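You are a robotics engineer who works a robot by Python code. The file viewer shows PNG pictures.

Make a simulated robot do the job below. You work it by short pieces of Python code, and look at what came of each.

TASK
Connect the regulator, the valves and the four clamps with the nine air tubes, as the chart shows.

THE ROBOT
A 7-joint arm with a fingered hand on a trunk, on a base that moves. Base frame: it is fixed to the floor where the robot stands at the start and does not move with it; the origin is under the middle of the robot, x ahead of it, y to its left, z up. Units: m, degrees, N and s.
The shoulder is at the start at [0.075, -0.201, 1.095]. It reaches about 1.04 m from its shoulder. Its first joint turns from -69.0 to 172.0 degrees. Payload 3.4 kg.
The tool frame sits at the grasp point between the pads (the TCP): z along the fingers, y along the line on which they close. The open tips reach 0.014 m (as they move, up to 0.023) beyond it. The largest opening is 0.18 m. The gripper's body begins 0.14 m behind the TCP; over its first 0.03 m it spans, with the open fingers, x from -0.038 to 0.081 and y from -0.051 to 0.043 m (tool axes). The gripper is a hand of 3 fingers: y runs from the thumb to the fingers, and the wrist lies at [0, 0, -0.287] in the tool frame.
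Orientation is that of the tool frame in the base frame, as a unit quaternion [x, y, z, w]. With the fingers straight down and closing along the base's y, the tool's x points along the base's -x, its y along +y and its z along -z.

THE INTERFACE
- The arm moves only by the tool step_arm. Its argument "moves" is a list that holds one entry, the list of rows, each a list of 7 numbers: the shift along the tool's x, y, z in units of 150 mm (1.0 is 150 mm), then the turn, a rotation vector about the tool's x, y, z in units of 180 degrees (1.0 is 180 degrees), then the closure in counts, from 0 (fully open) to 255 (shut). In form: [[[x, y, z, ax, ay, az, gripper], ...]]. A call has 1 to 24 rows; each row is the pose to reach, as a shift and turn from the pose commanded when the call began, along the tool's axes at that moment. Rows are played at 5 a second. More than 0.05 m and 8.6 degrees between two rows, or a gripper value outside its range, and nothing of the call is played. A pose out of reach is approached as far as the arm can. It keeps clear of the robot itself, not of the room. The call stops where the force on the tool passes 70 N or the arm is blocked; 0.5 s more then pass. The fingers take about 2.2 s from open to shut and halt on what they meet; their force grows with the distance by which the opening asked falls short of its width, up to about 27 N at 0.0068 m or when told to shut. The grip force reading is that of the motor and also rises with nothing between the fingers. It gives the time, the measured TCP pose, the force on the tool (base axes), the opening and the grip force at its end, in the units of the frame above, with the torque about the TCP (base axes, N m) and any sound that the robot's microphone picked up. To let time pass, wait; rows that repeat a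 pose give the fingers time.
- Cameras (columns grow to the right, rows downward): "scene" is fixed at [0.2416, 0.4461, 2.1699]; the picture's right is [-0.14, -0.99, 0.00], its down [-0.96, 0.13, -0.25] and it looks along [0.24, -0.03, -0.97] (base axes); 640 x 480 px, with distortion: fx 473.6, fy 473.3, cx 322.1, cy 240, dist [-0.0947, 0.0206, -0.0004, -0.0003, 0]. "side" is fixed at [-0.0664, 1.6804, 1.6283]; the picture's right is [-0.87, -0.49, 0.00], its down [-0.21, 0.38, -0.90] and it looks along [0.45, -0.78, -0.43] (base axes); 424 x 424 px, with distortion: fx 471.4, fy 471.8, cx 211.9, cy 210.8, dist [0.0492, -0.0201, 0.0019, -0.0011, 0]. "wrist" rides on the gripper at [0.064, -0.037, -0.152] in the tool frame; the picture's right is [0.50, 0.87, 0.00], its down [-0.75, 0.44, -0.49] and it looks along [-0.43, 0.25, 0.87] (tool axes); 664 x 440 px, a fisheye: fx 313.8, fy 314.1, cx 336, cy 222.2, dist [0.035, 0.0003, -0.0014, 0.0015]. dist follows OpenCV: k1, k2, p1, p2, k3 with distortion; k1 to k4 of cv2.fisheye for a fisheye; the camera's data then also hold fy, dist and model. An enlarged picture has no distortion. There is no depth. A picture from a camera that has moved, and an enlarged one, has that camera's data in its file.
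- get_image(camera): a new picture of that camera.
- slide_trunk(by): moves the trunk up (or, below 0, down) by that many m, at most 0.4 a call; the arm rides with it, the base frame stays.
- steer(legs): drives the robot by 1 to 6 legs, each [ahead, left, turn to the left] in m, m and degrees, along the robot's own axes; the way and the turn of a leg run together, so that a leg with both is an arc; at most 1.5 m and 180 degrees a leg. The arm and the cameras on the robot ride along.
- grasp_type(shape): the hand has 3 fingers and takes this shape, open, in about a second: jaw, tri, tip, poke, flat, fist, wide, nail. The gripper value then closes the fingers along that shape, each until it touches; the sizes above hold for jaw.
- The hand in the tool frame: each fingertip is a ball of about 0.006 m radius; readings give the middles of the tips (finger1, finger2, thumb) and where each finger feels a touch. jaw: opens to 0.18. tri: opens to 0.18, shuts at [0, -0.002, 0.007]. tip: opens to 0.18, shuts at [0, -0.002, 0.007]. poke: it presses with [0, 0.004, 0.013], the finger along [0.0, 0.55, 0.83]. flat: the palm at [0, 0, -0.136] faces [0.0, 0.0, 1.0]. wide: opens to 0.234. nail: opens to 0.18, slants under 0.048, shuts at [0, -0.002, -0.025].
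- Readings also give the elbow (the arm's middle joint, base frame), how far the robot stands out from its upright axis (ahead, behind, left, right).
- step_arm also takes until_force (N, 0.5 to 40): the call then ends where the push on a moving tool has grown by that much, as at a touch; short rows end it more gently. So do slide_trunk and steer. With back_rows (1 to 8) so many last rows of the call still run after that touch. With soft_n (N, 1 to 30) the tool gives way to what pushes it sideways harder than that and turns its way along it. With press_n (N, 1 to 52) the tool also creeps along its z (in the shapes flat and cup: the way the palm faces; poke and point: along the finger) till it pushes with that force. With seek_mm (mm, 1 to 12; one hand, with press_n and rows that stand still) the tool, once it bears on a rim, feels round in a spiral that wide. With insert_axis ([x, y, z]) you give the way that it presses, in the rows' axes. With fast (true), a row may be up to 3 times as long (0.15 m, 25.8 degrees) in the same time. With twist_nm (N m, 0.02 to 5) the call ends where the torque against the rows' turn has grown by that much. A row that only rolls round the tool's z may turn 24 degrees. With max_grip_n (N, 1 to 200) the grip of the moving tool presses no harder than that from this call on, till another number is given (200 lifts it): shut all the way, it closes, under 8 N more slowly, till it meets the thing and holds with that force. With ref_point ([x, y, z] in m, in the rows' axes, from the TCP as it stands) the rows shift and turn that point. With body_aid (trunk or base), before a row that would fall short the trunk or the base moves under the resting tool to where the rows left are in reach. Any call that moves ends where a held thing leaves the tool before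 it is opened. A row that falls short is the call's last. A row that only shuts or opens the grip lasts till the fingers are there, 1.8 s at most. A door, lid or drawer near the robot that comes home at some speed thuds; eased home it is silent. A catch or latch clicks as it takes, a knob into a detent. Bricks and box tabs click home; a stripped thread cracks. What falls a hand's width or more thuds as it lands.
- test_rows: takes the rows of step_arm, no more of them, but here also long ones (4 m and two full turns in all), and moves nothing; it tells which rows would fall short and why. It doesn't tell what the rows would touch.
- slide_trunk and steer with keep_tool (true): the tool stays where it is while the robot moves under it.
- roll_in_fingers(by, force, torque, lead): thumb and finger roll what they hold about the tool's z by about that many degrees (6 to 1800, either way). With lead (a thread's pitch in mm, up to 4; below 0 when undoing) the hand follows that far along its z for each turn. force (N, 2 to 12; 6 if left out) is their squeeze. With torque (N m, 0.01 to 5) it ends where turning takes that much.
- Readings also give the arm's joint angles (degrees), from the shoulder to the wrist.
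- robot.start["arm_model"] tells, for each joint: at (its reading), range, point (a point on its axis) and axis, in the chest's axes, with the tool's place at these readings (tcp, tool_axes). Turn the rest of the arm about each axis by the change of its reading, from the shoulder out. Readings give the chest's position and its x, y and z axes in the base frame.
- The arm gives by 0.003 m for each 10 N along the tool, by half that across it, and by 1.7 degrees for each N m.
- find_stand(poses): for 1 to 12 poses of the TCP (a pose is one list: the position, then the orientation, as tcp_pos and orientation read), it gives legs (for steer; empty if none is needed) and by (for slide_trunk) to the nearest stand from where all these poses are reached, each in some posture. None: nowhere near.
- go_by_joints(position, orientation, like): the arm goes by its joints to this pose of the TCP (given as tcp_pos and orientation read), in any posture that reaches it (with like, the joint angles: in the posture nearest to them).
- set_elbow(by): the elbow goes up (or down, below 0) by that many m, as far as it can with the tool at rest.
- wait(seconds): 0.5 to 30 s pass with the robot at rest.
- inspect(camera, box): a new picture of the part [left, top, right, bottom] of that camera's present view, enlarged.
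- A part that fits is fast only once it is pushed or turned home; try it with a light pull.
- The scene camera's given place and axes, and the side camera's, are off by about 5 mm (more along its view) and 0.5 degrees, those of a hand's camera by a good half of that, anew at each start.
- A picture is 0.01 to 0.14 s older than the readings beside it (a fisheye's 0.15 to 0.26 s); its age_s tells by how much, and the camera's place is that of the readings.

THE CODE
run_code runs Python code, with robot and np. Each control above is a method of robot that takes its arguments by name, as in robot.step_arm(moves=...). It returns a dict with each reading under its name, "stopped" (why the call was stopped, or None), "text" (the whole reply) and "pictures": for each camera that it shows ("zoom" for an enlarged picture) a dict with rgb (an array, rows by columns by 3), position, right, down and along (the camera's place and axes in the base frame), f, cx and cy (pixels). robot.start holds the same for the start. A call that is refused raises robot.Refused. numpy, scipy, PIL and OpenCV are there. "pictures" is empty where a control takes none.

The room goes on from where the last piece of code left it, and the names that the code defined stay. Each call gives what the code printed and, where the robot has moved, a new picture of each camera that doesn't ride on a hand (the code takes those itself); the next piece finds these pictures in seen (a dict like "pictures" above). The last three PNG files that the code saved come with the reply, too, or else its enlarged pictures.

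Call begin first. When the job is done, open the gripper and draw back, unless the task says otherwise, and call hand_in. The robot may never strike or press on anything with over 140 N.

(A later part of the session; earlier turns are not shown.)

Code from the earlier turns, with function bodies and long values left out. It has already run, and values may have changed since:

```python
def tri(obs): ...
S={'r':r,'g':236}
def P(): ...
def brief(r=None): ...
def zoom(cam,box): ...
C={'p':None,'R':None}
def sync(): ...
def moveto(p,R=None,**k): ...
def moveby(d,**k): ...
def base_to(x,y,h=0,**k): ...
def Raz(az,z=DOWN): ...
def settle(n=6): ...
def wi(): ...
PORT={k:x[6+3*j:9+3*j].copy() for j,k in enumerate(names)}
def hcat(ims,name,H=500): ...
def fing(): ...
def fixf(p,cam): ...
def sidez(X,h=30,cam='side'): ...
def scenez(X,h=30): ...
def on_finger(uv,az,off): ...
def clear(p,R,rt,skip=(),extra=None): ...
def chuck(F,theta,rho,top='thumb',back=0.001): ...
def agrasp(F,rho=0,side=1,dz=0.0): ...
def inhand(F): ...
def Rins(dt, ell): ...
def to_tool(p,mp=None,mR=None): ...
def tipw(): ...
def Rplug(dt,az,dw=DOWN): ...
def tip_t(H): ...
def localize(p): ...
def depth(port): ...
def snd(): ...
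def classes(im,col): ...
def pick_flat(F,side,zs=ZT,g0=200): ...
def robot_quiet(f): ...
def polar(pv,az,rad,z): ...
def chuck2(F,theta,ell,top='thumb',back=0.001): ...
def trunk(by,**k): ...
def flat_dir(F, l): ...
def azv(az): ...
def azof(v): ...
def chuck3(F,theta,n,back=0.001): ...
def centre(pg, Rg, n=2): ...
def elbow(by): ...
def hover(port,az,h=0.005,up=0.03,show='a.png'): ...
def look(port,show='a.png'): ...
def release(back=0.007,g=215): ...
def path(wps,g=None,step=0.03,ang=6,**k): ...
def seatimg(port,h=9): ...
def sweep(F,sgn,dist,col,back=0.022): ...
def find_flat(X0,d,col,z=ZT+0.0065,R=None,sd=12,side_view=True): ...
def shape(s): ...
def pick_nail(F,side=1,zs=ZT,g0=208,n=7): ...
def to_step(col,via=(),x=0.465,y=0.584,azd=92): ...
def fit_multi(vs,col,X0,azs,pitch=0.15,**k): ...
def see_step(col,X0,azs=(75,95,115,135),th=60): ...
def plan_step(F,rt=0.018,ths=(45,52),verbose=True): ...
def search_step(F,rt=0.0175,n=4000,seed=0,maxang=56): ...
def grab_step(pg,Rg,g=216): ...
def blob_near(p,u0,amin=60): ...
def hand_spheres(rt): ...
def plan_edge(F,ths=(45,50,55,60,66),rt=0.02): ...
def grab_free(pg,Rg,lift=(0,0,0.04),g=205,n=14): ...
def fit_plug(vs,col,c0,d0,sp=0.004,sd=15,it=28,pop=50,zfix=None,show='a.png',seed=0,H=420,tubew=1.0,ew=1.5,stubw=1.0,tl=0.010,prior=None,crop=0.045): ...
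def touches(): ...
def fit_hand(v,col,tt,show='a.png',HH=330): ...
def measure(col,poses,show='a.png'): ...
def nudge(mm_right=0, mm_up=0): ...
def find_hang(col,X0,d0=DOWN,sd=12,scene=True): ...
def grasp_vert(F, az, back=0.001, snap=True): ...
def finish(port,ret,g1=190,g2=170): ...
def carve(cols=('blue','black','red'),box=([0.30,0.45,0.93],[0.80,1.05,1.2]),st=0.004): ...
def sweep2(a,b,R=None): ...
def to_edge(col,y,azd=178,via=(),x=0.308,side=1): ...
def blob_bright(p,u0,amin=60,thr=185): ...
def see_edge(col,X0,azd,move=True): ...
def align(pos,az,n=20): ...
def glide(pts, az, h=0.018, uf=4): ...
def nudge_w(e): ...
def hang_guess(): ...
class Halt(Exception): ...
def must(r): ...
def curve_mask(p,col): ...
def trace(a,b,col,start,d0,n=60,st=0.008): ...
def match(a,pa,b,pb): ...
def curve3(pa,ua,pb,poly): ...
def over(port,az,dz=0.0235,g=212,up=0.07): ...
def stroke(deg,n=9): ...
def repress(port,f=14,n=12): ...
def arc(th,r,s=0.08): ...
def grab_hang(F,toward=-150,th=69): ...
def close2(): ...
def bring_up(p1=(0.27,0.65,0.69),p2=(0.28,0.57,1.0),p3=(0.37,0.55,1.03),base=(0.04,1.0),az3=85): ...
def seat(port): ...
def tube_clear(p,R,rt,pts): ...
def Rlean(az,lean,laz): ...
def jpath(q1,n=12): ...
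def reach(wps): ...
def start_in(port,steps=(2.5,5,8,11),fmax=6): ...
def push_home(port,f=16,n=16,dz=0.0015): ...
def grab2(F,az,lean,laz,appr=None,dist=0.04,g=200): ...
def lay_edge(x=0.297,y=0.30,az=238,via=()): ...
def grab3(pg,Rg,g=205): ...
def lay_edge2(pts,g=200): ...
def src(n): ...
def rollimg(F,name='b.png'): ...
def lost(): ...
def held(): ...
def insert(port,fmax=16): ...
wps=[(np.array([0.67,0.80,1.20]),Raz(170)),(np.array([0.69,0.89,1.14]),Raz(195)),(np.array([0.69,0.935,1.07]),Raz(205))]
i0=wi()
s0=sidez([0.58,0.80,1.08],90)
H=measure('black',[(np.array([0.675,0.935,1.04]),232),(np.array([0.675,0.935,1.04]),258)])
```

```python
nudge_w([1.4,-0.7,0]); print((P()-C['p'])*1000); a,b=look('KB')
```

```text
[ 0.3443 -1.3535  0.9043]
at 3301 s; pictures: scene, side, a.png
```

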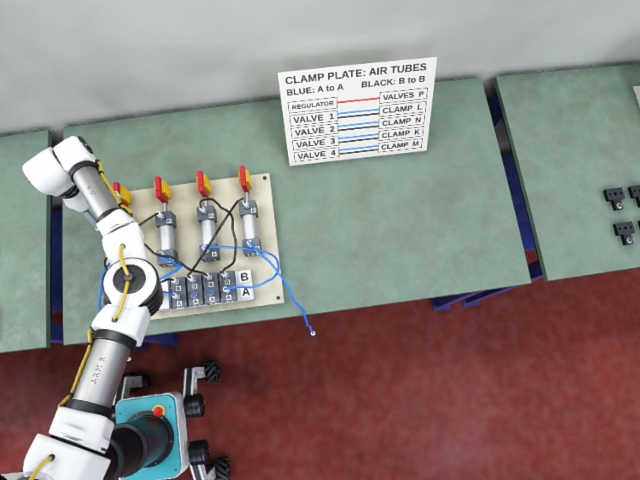

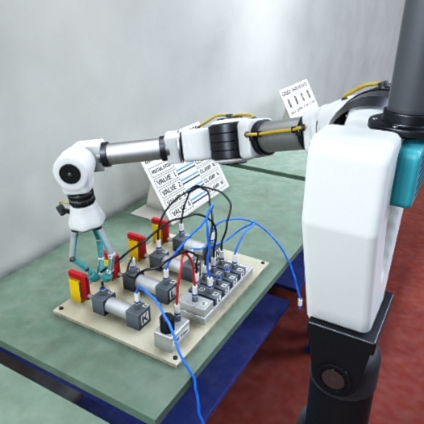

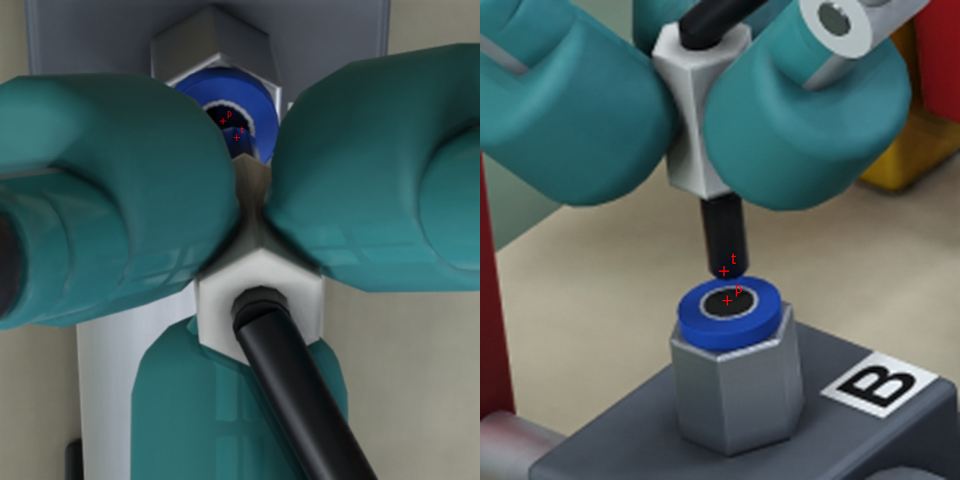

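```python
nudge_w([0.0,-0.8,0]); print((P()-C['p'])*1000); look('KB','b.png'); print(seat('KB'))
```

```text
[ 0.3443 -2.0535  0.9043]
(2.5, 2.8, [-0.3, 0.3, 0.9], 0.0093)
(5, 3.2, [-0.3, 0.4, 2.7], 0.0093)
(10, 8.6, [0.1, -0.0, 4.7], 0.0093)
(15, 10.2, [-0.3, 0.1, 9.8], 0.0094)
(19, 14.5, [0.1, -0.5, 7.6], 0.0094)
(21, 16.1, [0.1, -0.1, 10.7], 0.0094)
(22.5, 15.2, [-0.2, -0.9, 12.6], 0.0097)
(24, 15.4, [-0.3, -0.5, 14.4], 0.0097)
(25.5, 15.7, [-0.3, -0.8, 16.6], 0.0098)
released at [0.07, -0.3, 6.18]
w 0.026 ff 0.0 F [-0.29, -0.21, 0.76] tips [[17.3, 9.5, 6.8], [-17.4, 9.3, 7.4], [-0.2, -19.7, 8.2]] []
True
at 3324 s; pictures: scene, side, b.png, a.png
```

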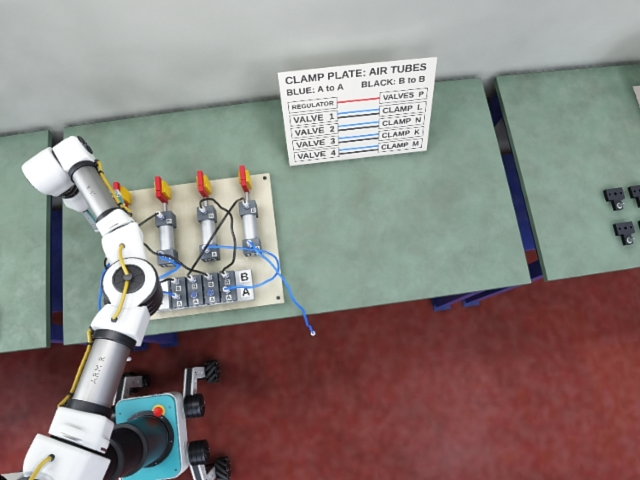

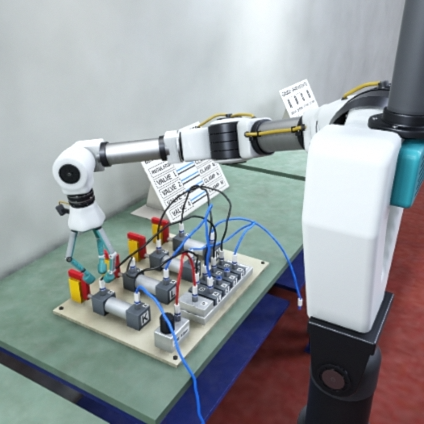

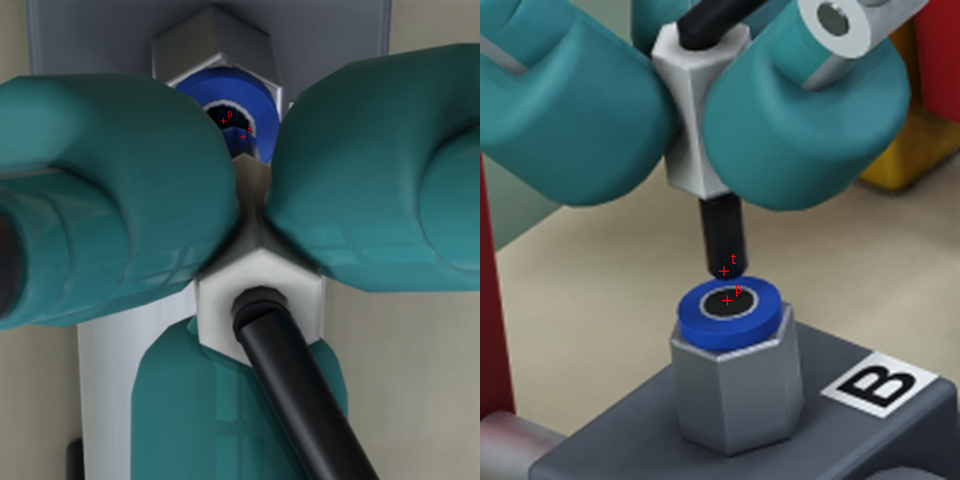

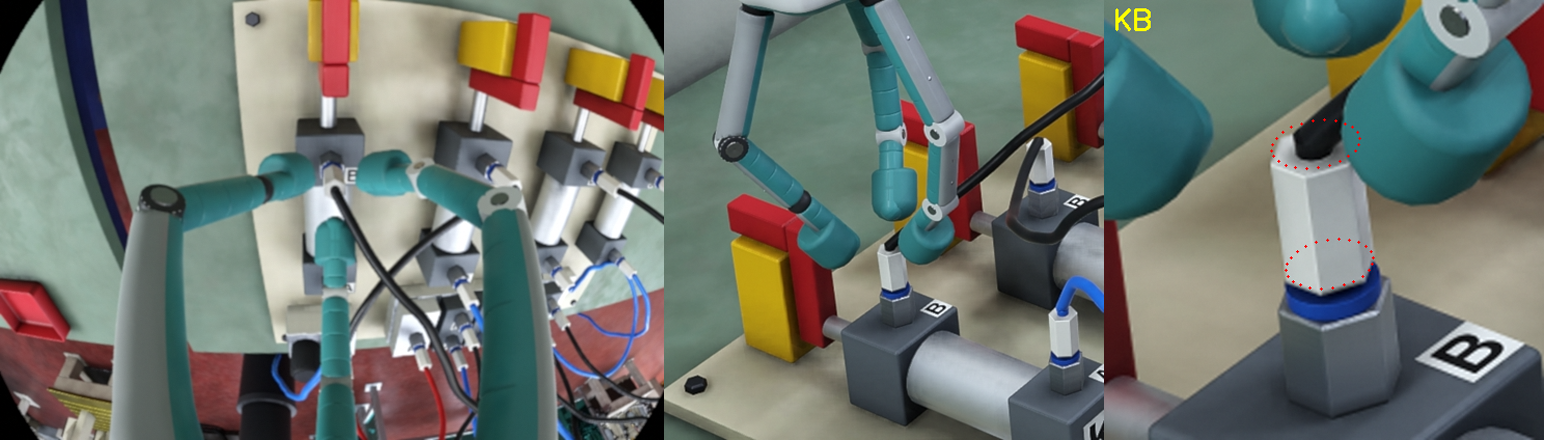

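```python
must(moveby([0.002,0.004,0.035],step=0.006,until_force=2.5))
must(moveby([0.01,0.04,0.05],step=0.008,until_force=2.5))
must(moveby([-0.02,0.0,0.17],step=0.015,until_force=2.5)); settle()
wps=[(np.array([0.52,0.85,1.26]),Raz(190)),(np.array([0.40,0.62,1.25]),Raz(130)),(np.array([0.30,0.48,1.18]),Raz(75))]
reach(wps); must(path(wps,g=200,step=0.025,ang=7))
base_to(-0.22,0.95); settle(10); sync(); brief(); print(S['r']['chest position'],S['r']['elbow'])
s=fixf(zoom('side',[90,160,320,390]),'side'); k=fixf(zoom('scene',[80,160,360,370]),'scene')
hcat([s,k],'a.png',640); hcat([seatimg(p_) for p_ in ('KB','3B','2B','LA')],'b.png',360)
```

```text
t 3349.2 pos [0.0406, 0.3288, 1.1798] q [0.131, 0.991, 0.0, 0.0] F [0.4, -0.6, -0.1] [-0.14, -0.54, 0.38] w 0.0384 ff 0.0 J [84.3, 111.7, -79.6, 99.5, -87.4, 94.6, 93.5] stop None
[-0.2225, 0.9358, 1.4241] [-0.3118, 0.3775, 1.44]
at 3349 s; pictures: scene, side, a.png, b.png
```

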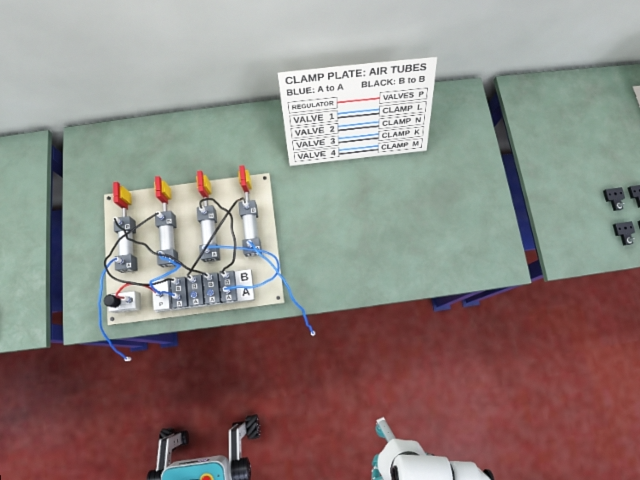

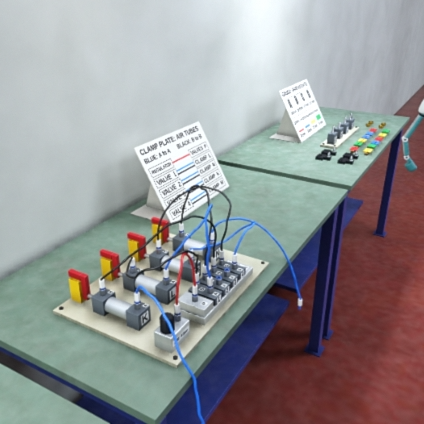

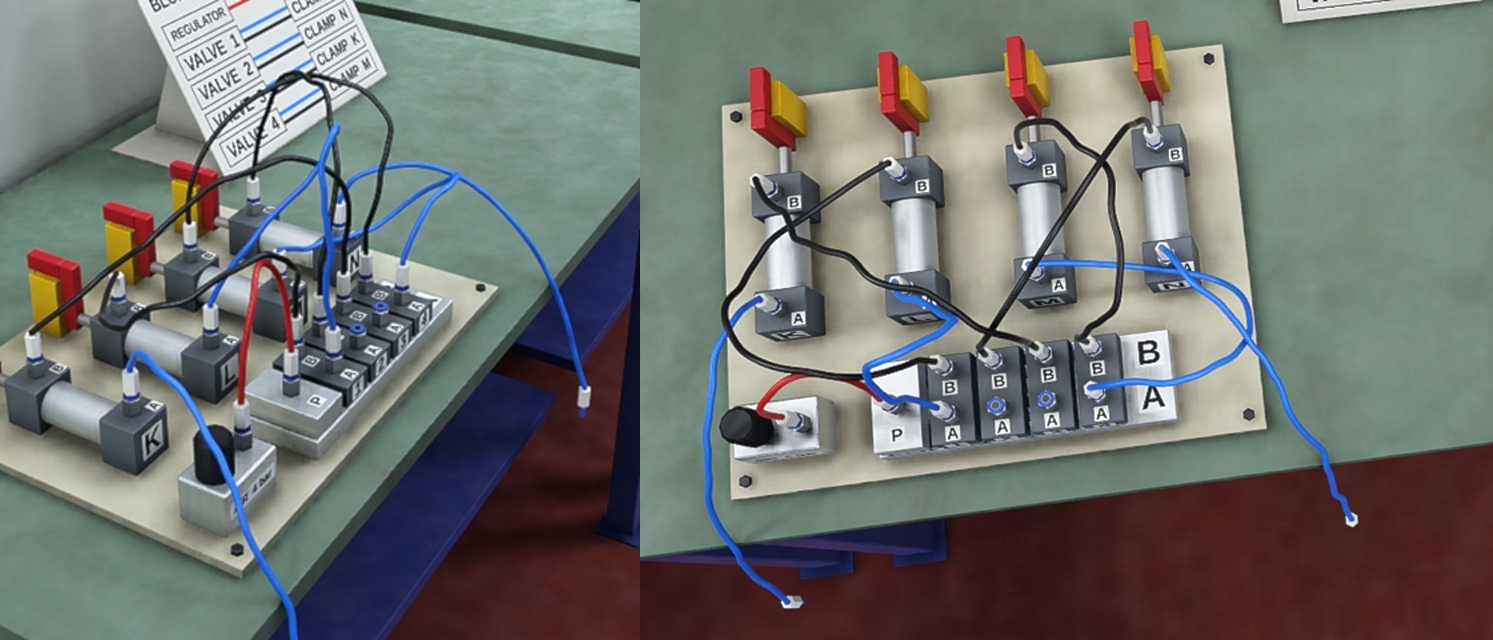

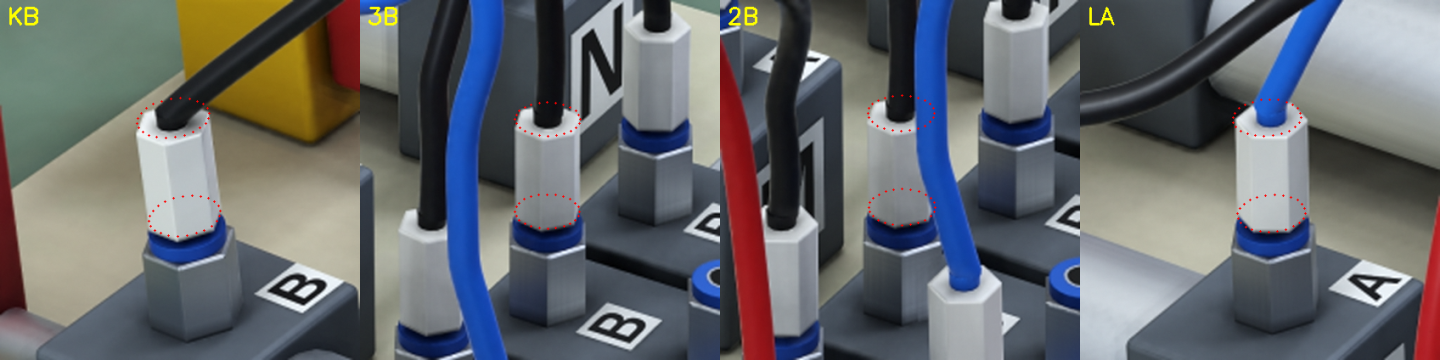

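```python
ks=424/640; kk=480/640
Xh,e=tri([(s,np.array([584,397])*ks),(k,(np.array([1351,520])-[640,0])*kk)]); print(Xh,e)
wps=[(np.array([0.14,0.36,1.16]),Raz(150)),(np.array([0.22,0.40,1.14]),Raz(225))]; reach(wps); must(path(wps,step=0.025,ang=8))
base_to(-0.21,0.62,keep_tool=True); settle(10); sync(); brief(); print(S['r']['elbow'])
wps=[(np.array([0.22,0.42,1.12]),Raz(300)),(np.array([0.21,0.43,1.08]),Raz(355))]; reach(wps); must(path(wps,step=0.025,ang=8)); brief()
trunk(-0.12); brief()
hcat([scenez(Xh,6),sidez(Xh,9)],'b.png',400)
```

```text
[0.3114 0.4501 0.7017] [0.0001451327976458511, 0.00014513279764593402]
t 3361.3 pos [0.2217, 0.3964, 1.1395] q [0.923, -0.384, -0.001, -0.001] F [-1.0, -0.4, -0.4] [0.15, 0.19, -0.18] w 0.0384 ff 0.0 J [75.8, 59.8, -72.1, 113.7, -94.4, 97.9, 7.9] stop None
[0.0326, 0.1024, 1.3834]
t 3365.3 pos [0.2102, 0.4303, 1.0809] q [0.739, 0.674, -0.001, -0.001] F [0.3, -0.2, 0.3]  w 0.0384 ff 0.0 J [72.4, 56.2, -77.9, 115.1, -99.9, 92.0, -116.9] stop None
t 3367.4 pos [0.2087, 0.4305, 0.9631] q [0.739, 0.674, 0.0, -0.001] F [-0.4, 0.2, 0.4]  w 0.0384 ff 0.1 J [64.9, 55.2, -67.3, 115.8, -102.6, 97.3, -117.5] stop None
at 3367 s; pictures: scene, side, b.png
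```

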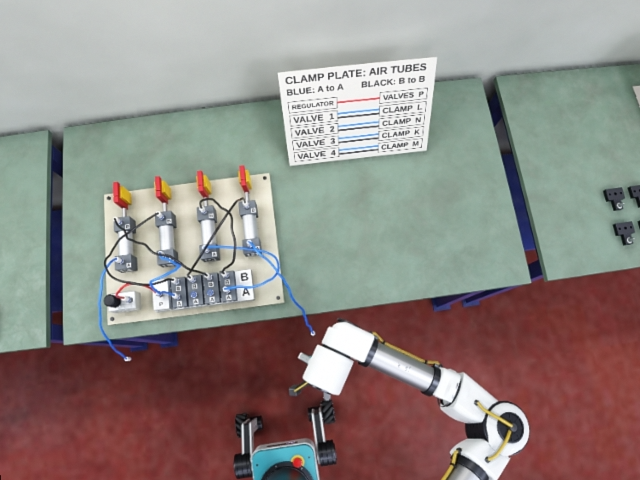

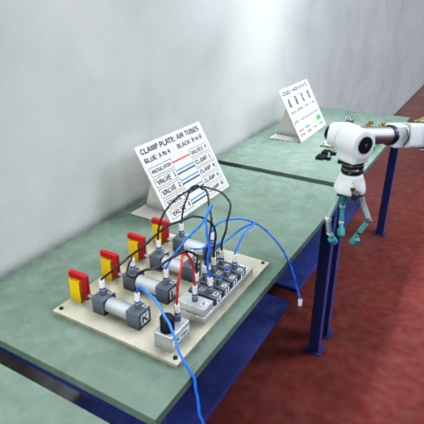

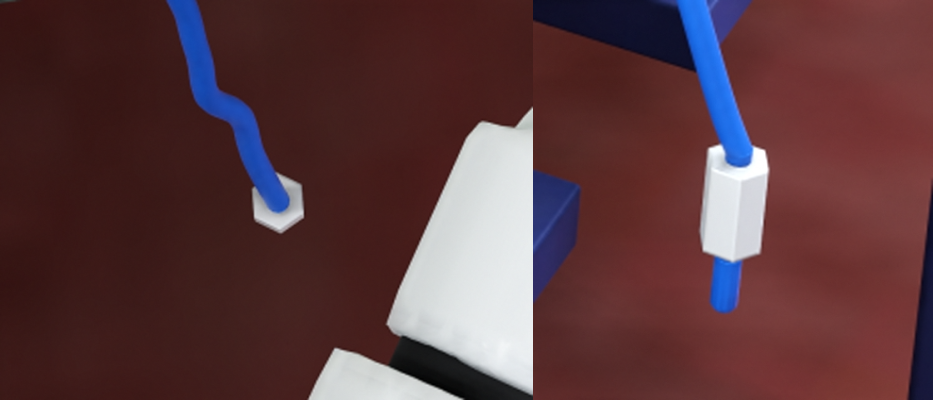

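```python
Rl=Rlean(355,22,185); wps=[(Xh+[-0.065,-0.005,0.085],Rl)]; reach(wps+[(Xh+[0,0,0.007],Rl)])
must(path(wps,g=170,step=0.018,ang=5)); settle(); brief(); print(S['r']['elbow'],S['r']['chest position'])
F=find_hang('blue',Xh,scene=True); print(azof(F['a'])%60)
Rg=Rlean(355,20,185); pg=F['c']-0.007*Rg[:,2]; print(clear(pg,Rg,0.02))
```

```text
t 3371.4 pos [0.2481, 0.4442, 0.7827] q [0.723, 0.664, 0.151, 0.118] F [-1.2, -0.8, -1.0] [0.08, -0.17, -0.45] w 0.0593 ff 0.1 J [47.0, 55.2, -75.7, 116.7, -141.4, 69.8, -109.0] stop None
[0.0011, 0.1228, 1.1475] [-0.1998, 0.6137, 1.3074]
[0.3117 0.4497 0.7009] [0.00017162274814733273, 0.0001716227481474512]
{'c': array([0.312 , 0.4495, 0.7021]), 'd': array([-0.0048, -0.0056, -1.    ]), 'a': array([ 0.8215, -0.5702, -0.0007]), 'b': array([-0.5702, -0.8215,  0.0073]), 's': 863}
25.200000000000003
(0.0412, 'table', 9)
at 3371 s; pictures: scene, side, a.png
```

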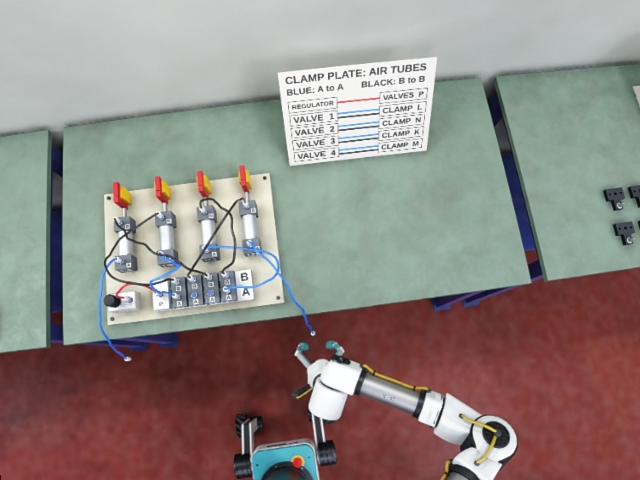

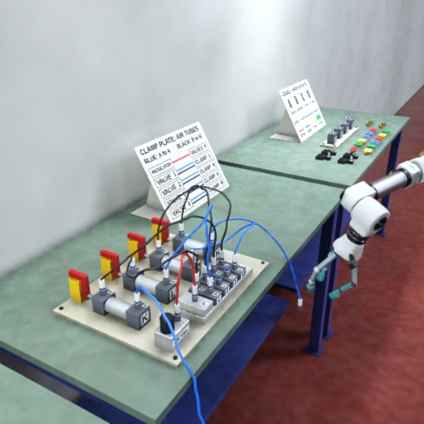

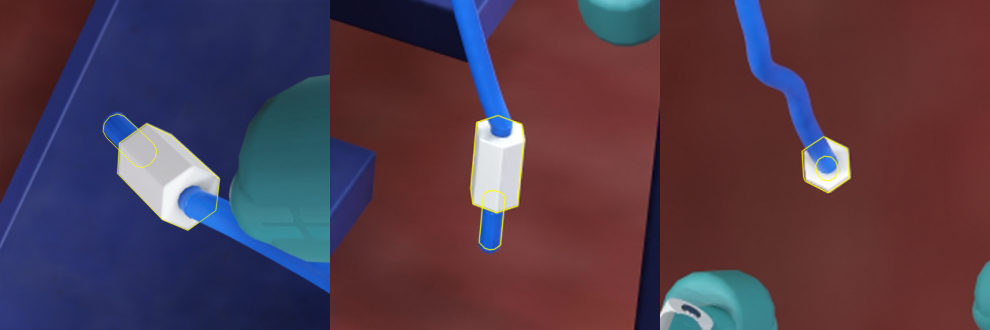

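```python
Rg=Rlean(355,13,180); pg=F['c']-0.007*Rg[:,2]; print(clear(pg,Rg,0.02))
grab2(F,355,13,180,g=198); fing()
print(close2())
```

```text
(0.0314, 'table', 10)
off [ 0.4207  1.6252 -0.189 ]
t 3380.5 pos [0.3115, 0.4511, 0.7099] q [0.73, 0.673, 0.084, 0.079] F [-1.0, 0.7, 0.2]  w 0.0314 ff 0.0 J [49.2, 43.2, -76.9, 91.2, -131.4, 66.6, -122.8] stop None
w 0.0314 ff 0.0 F [-1.0, 0.7, 0.2] tips [[19.2, 11.4, 6.7], [-17.9, 10.3, 7.2], [-0.2, -21.8, 7.9]] []
w 0.0101 ff 7.3 F [-0.15, 0.12, -0.05] tips [[9.9, 6.6, 7.2], [-10.1, 6.4, 7.0], [0.1, -7.8, 5.6]] ['touch: [[0.006, 0.0027, 0.0073], [-0.0057, 0.0041, 0.0053], [0.0007, -0.0037, 0.0067]]']
w 0.0106 ff 12.8 F [0.24, 0.09, 0.26] tips [[9.9, 6.6, 7.2], [-8.7, 5.5, 6.1], [0.1, -7.8, 5.6]] ['touch: [[0.0057, 0.0043, 0.0064], [-0.0059, 0.0037, 0.0057], [-0.0001, -0.004, 0.0065]]']
True
at 3384 s; pictures: scene, side, b.png, a.png
```

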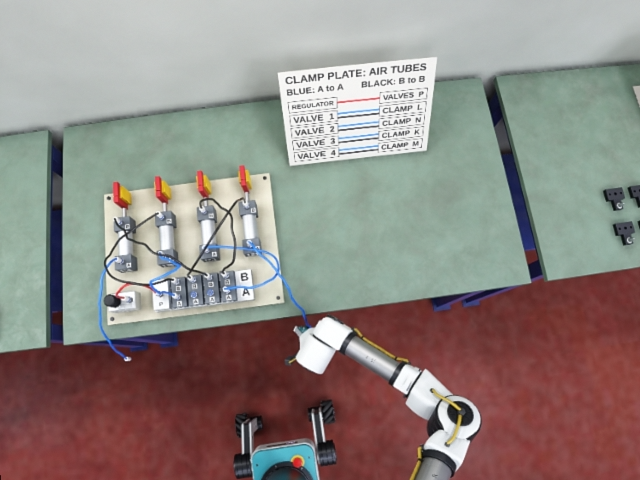

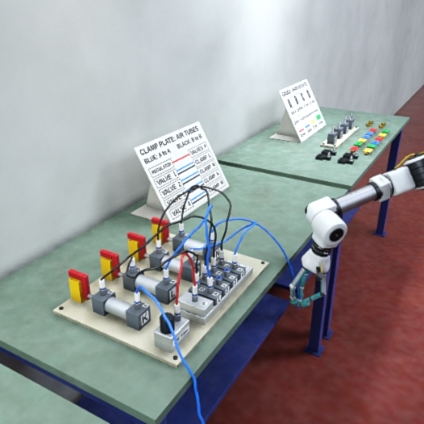

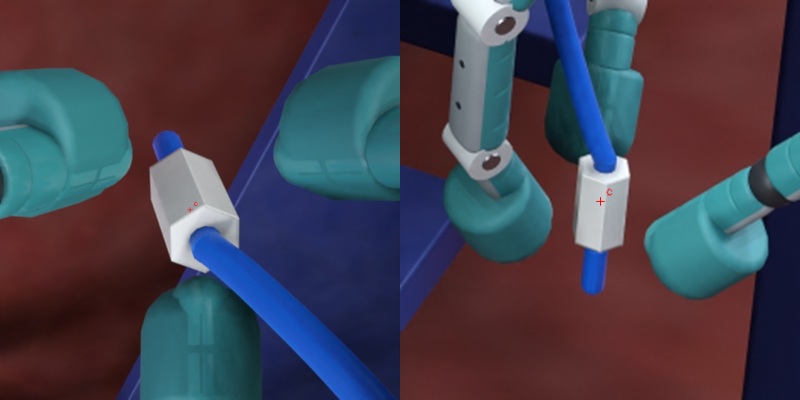

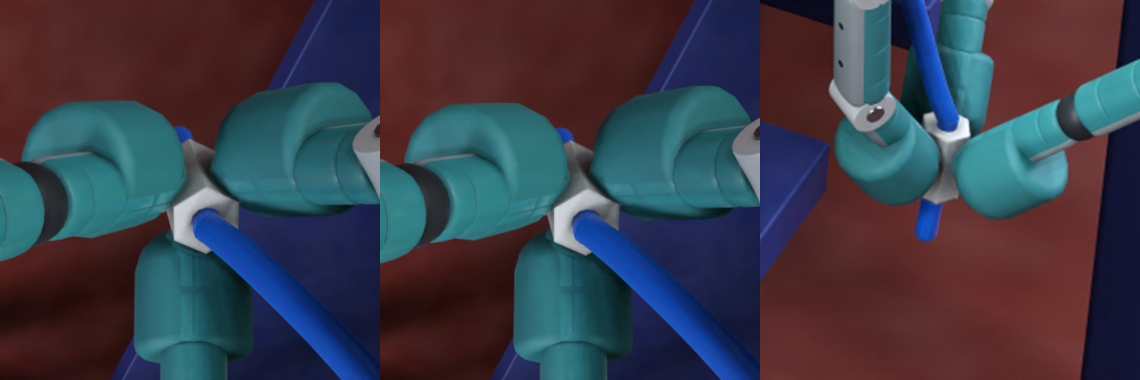

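```python
must(moveto([0.27,0.45,0.76],Rlean(5,13,185),step=0.008,ang=4,until_force=4))
trunk(0.12); fing()
wps=[(np.array([0.255,0.48,1.0]),Raz(5)),(np.array([0.265,0.60,1.01]),Raz(345))]; reach(wps)
must(path(wps[:1],step=0.014,ang=4)); i0=wi(); s0=sidez([0.40,0.55,1.0],70)
must(path(wps[1:],step=0.014,ang=4)); settle(); fing(); brief()
hcat([i0,s0],'a.png',440); hcat([wi(),sidez([0.42,0.62,1.02],75)],'b.png',520)
```

```text
w 0.0101 ff 13.3 F [0.0, -1.0, -0.7] tips [[8.8, 5.9, 6.8], [-9.1, 5.7, 6.0], [0.1, -7.8, 5.6]] ['touch: [[0.0061, 0.0033, 0.0065], [-0.006, 0.0046, 0.006], [0.0, -0.0038, 0.0062]]']
w 0.0101 ff 13.1 F [0.08, 0.06, -0.43] tips [[9.7, 4.6, 7.0], [-9.1, 5.7, 6.0], [0.1, -7.8, 5.6]] ['touch: [[0.006, 0.0043, 0.0064], [-0.0062, 0.0042, 0.0057], [-0.0001, -0.0045, 0.0059]]']
t 3394.5 pos [0.2652, 0.5999, 1.0108] q [0.792, 0.611, 0.0, -0.003] F [0.6, 0.3, -1.3] [0.08, 0.06, -0.43] w 0.0101 ff 13.1 J [65.0, 27.9, -75.3, 95.8, -111.6, 94.4, -100.9] stop None
    ['touch: [[0.006, 0.0043, 0.0064], [-0.0062, 0.0042, 0.0057], [-0.0001, -0.0045, 0.0059]]']
at 3394 s; pictures: scene, side, a.png, b.png
```

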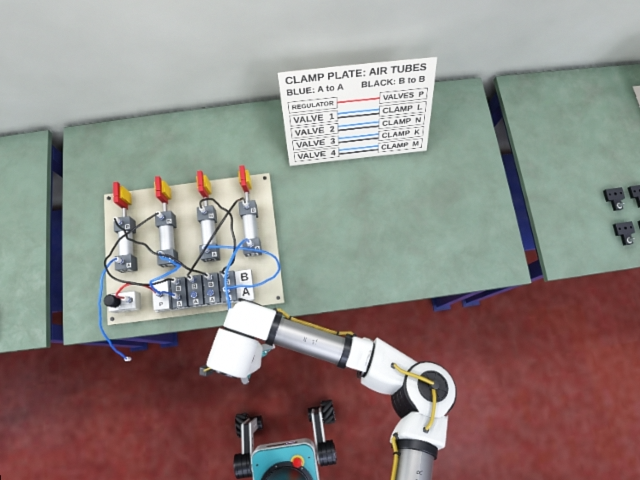

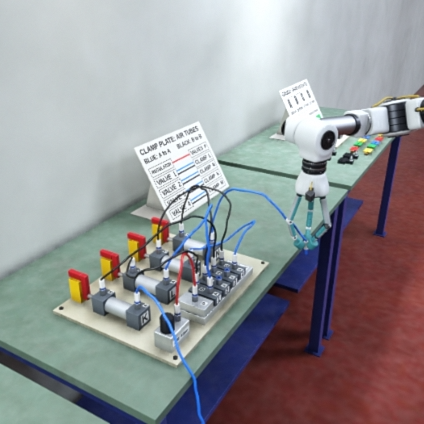

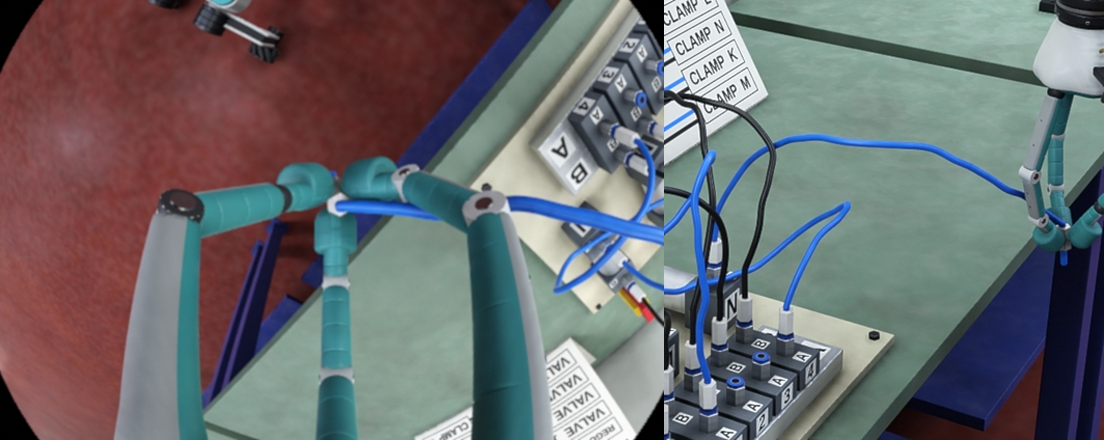

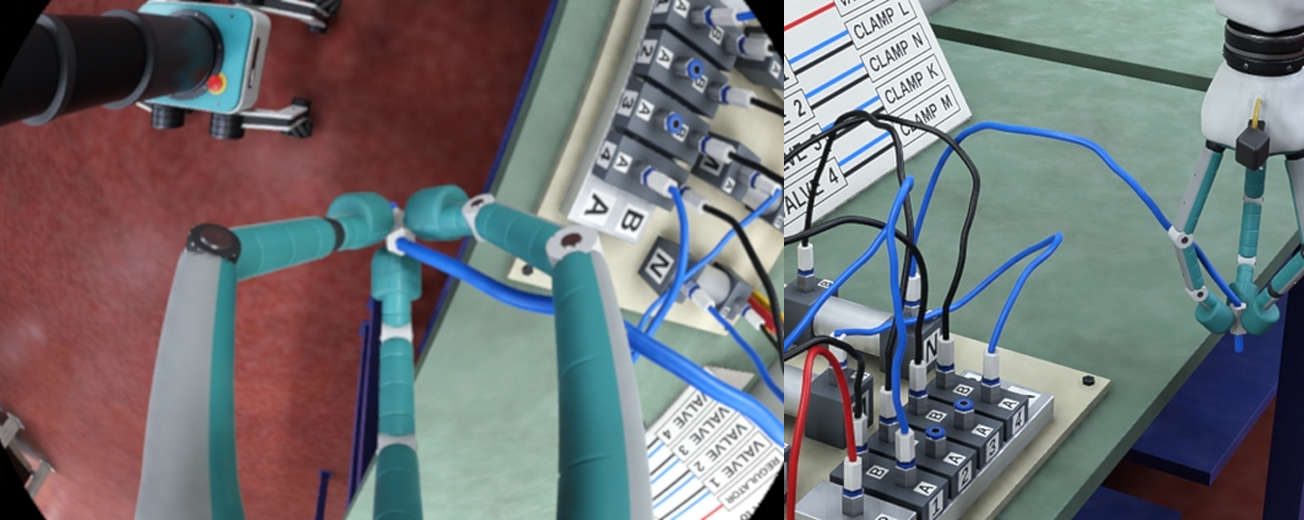

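```python
base_to(-0.15,0.85,keep_tool=True); settle(10); sync()
wps=[(np.array([0.30,0.70,1.02]),Raz(318)),(np.array([0.335,0.76,1.02]),Raz(285))]; reach(wps)
must(path(wps,step=0.014,ang=4,until_force=3))
base_to(-0.03,1.06,keep_tool=True); settle(10); sync(); fing(); brief(); print(S['r']['elbow'],S['r']['chest position'])
hcat([wi(),sidez([0.44,0.68,1.03],75)],'b.png',520)
```

```text
w 0.0101 ff 12.8 F [0.02, 0.21, -0.07] tips [[9.7, 4.6, 7.0], [-9.1, 5.7, 6.0], [0.1, -7.8, 5.6]] ['touch: [[0.0062, 0.0039, 0.0069], [-0.0059, 0.0044, 0.0059], [0.0002, -0.0036, 0.0064]]']
t 3414.2 pos [0.3319, 0.7578, 1.0206] q [0.991, 0.131, -0.002, 0.002] F [0.0, 0.0, -1.4] [0.02, 0.21, -0.07] w 0.0101 ff 12.8 J [51.8, 74.1, -65.3, 119.2, -105.0, 84.5, -61.4] stop None
    ['touch: [[0.0062, 0.0039, 0.0069], [-0.0059, 0.0044, 0.0059], [0.0002, -0.0036, 0.0064]]']
[0.102, 0.5002, 1.357] [-0.0306, 1.0542, 1.4273]
at 3414 s; pictures: scene, side, b.png
```

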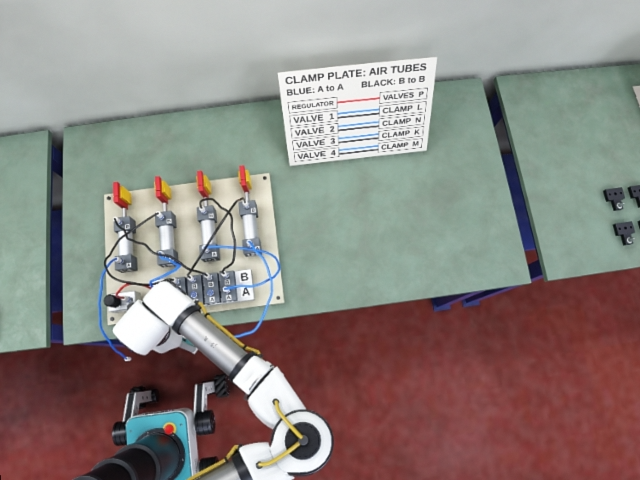

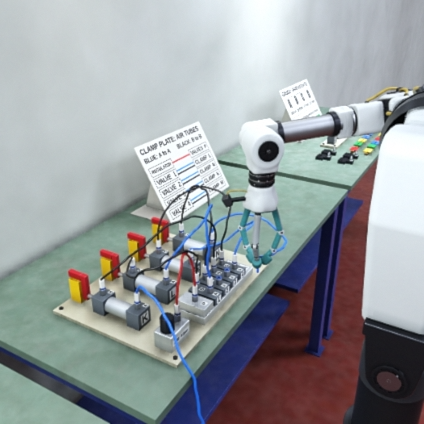

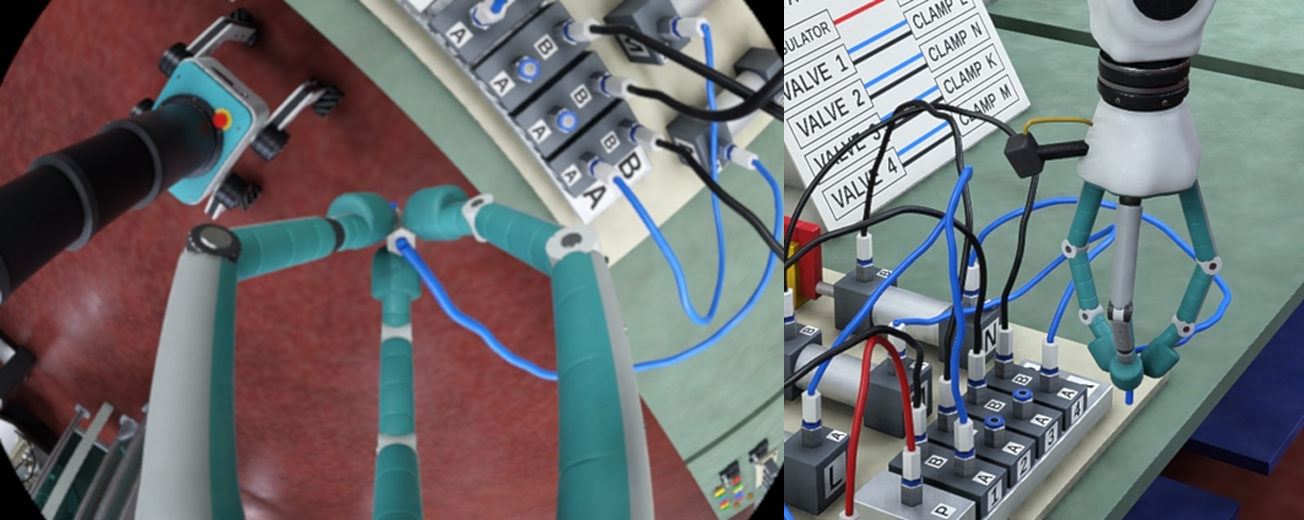

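```python
H=measure('blue',[(np.array([0.36,0.755,1.02]),250),(np.array([0.36,0.755,1.02]),222)]); brief()
hcat([wi(),sidez([0.44,0.68,1.03],75)],'b.png',520)
```

```text
c [-0.2921  1.5554 10.7951] d [-0.0358 -0.149   0.9882] tilt 9 tip [-1.258  -2.4674 37.4762] contacts [0.2333 1.3    6.05  ]
w 0.0101 ff 13.2 F [-0.2, 0.42, -0.14] tips [[9.7, 4.6, 7.0], [-9.1, 5.7, 6.0], [0.1, -7.8, 5.6]] ['touch: [[0.0068, 0.0041, 0.0056], [-0.0055, 0.0043, 0.0067], [0.0002, -0.0039, 0.006]]']
t 3418.9 pos [0.3611, 0.7558, 1.0197] q [0.914, -0.405, 0.0, -0.001] F [0.5, -0.1, 0.3] [-0.2, 0.42, -0.14] w 0.0101 ff 13.2 J [49.6, 71.2, -61.0, 114.5, -105.4, 86.2, -1.5] stop None
    ['touch: [[0.0068, 0.0041, 0.0056], [-0.0055, 0.0043, 0.0067], [0.0002, -0.0039, 0.006]]']
at 3419 s; pictures: scene, side, a.png, b.png
```

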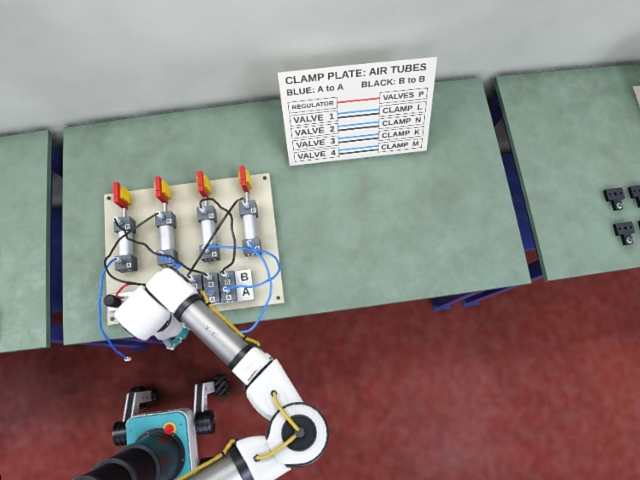

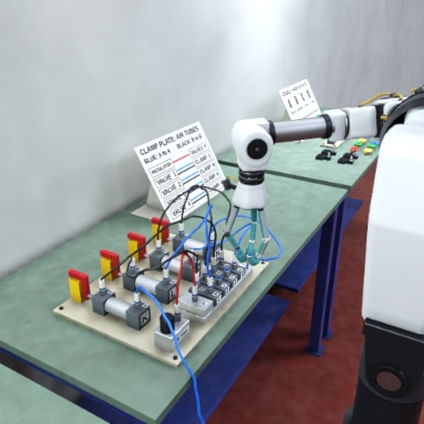

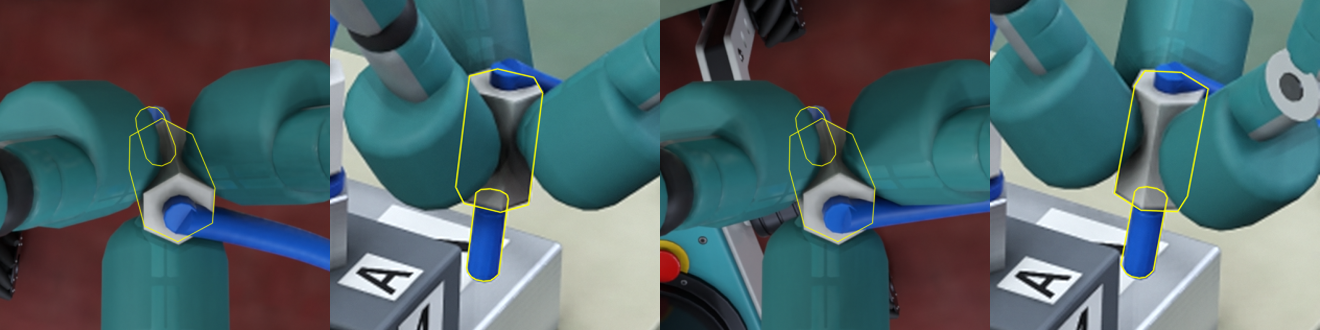

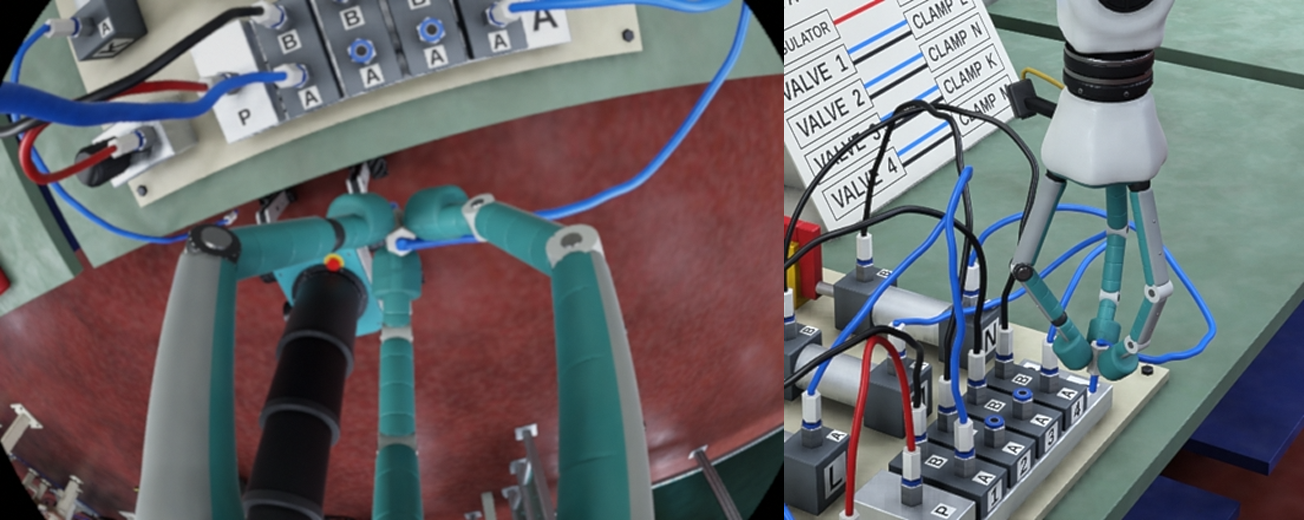

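```python
Ri=Rplug(H['d'],240); pA=PORT['2A']-Ri@tip_t(H)
reach([(np.array([0.39,0.725,0.99]),Rplug(H['d'],230)),(pA+[0,0,0.02],Ri),(pA-[0,0,0.02],Ri)])
must(glide([[0.385,0.727,0.96],[0.435,0.727,0.949]],230,uf=2.5)); settle(); i0=wi(); s0=sidez(PORT['2A']+[0,0,0.10],70)
must(glide([[*PORT['2A'][:2],0.944]],238,uf=2.5)); settle(); fing()
a,b=hover('2A',238,up=0); print((P()-C['p'])*1000)
hcat([i0,s0],'c.png',440); hcat([wi(),sidez(PORT['2A']+[0,0,0.10],70)],'b.png',560)
```

```text
w 0.0101 ff 12.9 F [-0.18, -0.25, 0.44] tips [[9.7, 4.6, 7.0], [-9.1, 5.7, 6.0], [0.1, -7.8, 5.6]] ['touch: [[0.0067, 0.004, 0.0063], [-0.0056, 0.0034, 0.0059], [-0.0002, -0.0038, 0.0061]]']
clear (0.0184, 'f1A', 31)
seen 0 offset [ 1.0835  2.4264 -0.6887] [ 1.0835  2.4264 -0.6887]
w 0.0101 ff 12.9 F [0.07, -0.19, 0.85] tips [[9.7, 4.6, 7.0], [-9.1, 5.7, 6.0], [0.1, -7.8, 5.6]] ['touch: [[0.0064, 0.0047, 0.0056], [-0.0057, 0.003, 0.0062], [0.0005, -0.0039, 0.0058]]']
[-0.3165 -0.4736  0.6113]
at 3429 s; pictures: scene, side, a.png, c.png, b.png
```

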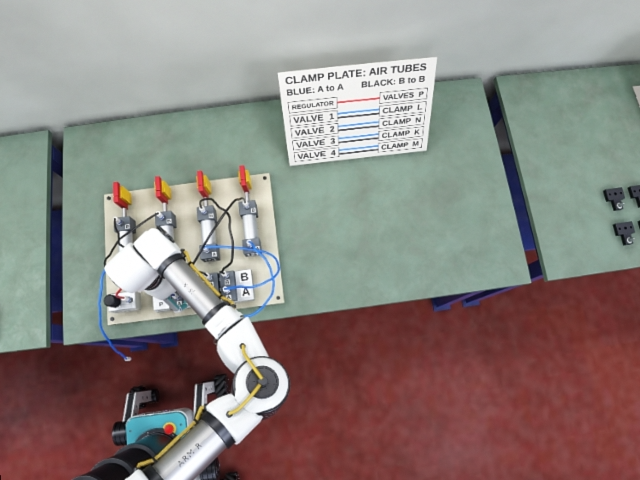

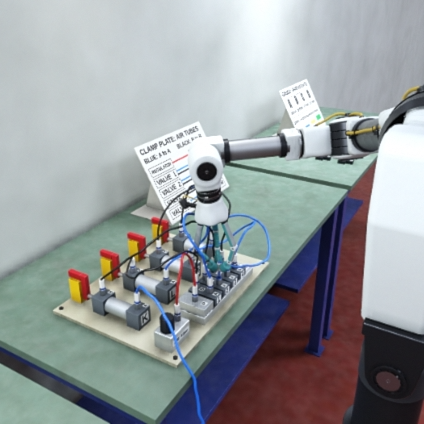

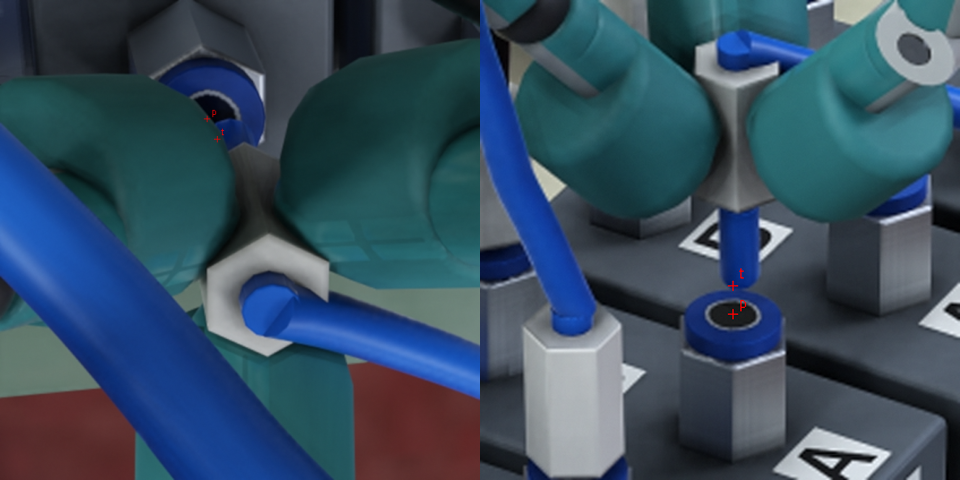

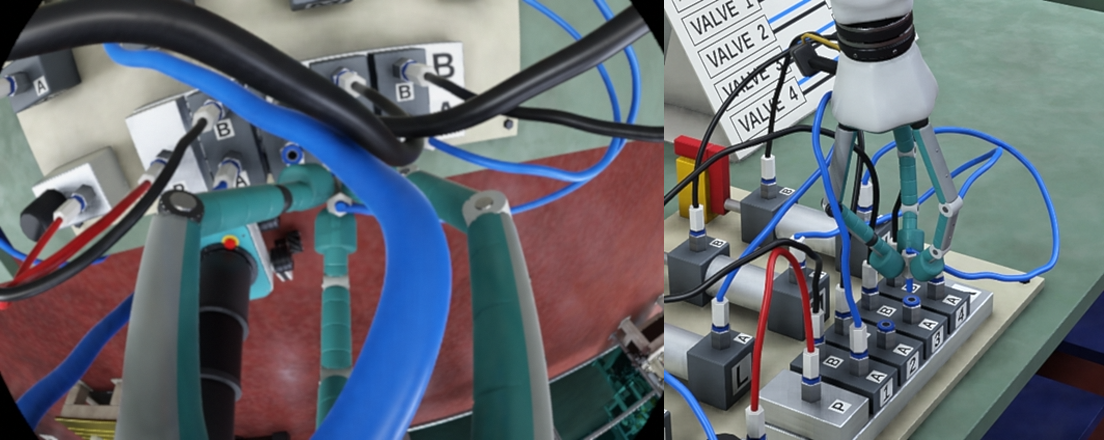

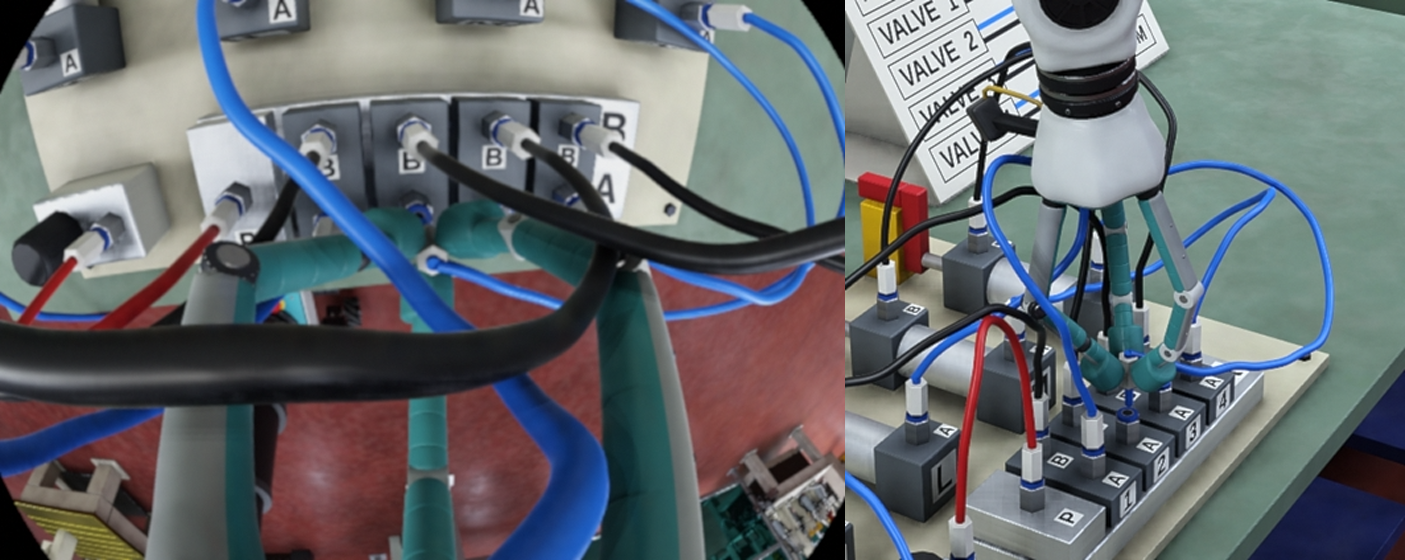

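```python
nudge_w([0.0,-2.3,0]); print((P()-C['p'])*1000); fing(); a,b=look('2A')
```

```text
[ 0.4835 -0.4736  0.1113]
w 0.0101 ff 13.1 F [-0.39, -0.36, 1.09] tips [[9.7, 4.6, 7.0], [-9.1, 5.7, 6.0], [0.1, -7.8, 5.6]] ['touch: [[0.0062, 0.0042, 0.0057], [-0.0061, 0.0037, 0.0059], [0.0001, -0.0033, 0.0061]]']
at 3430 s; pictures: scene, side, a.png
```

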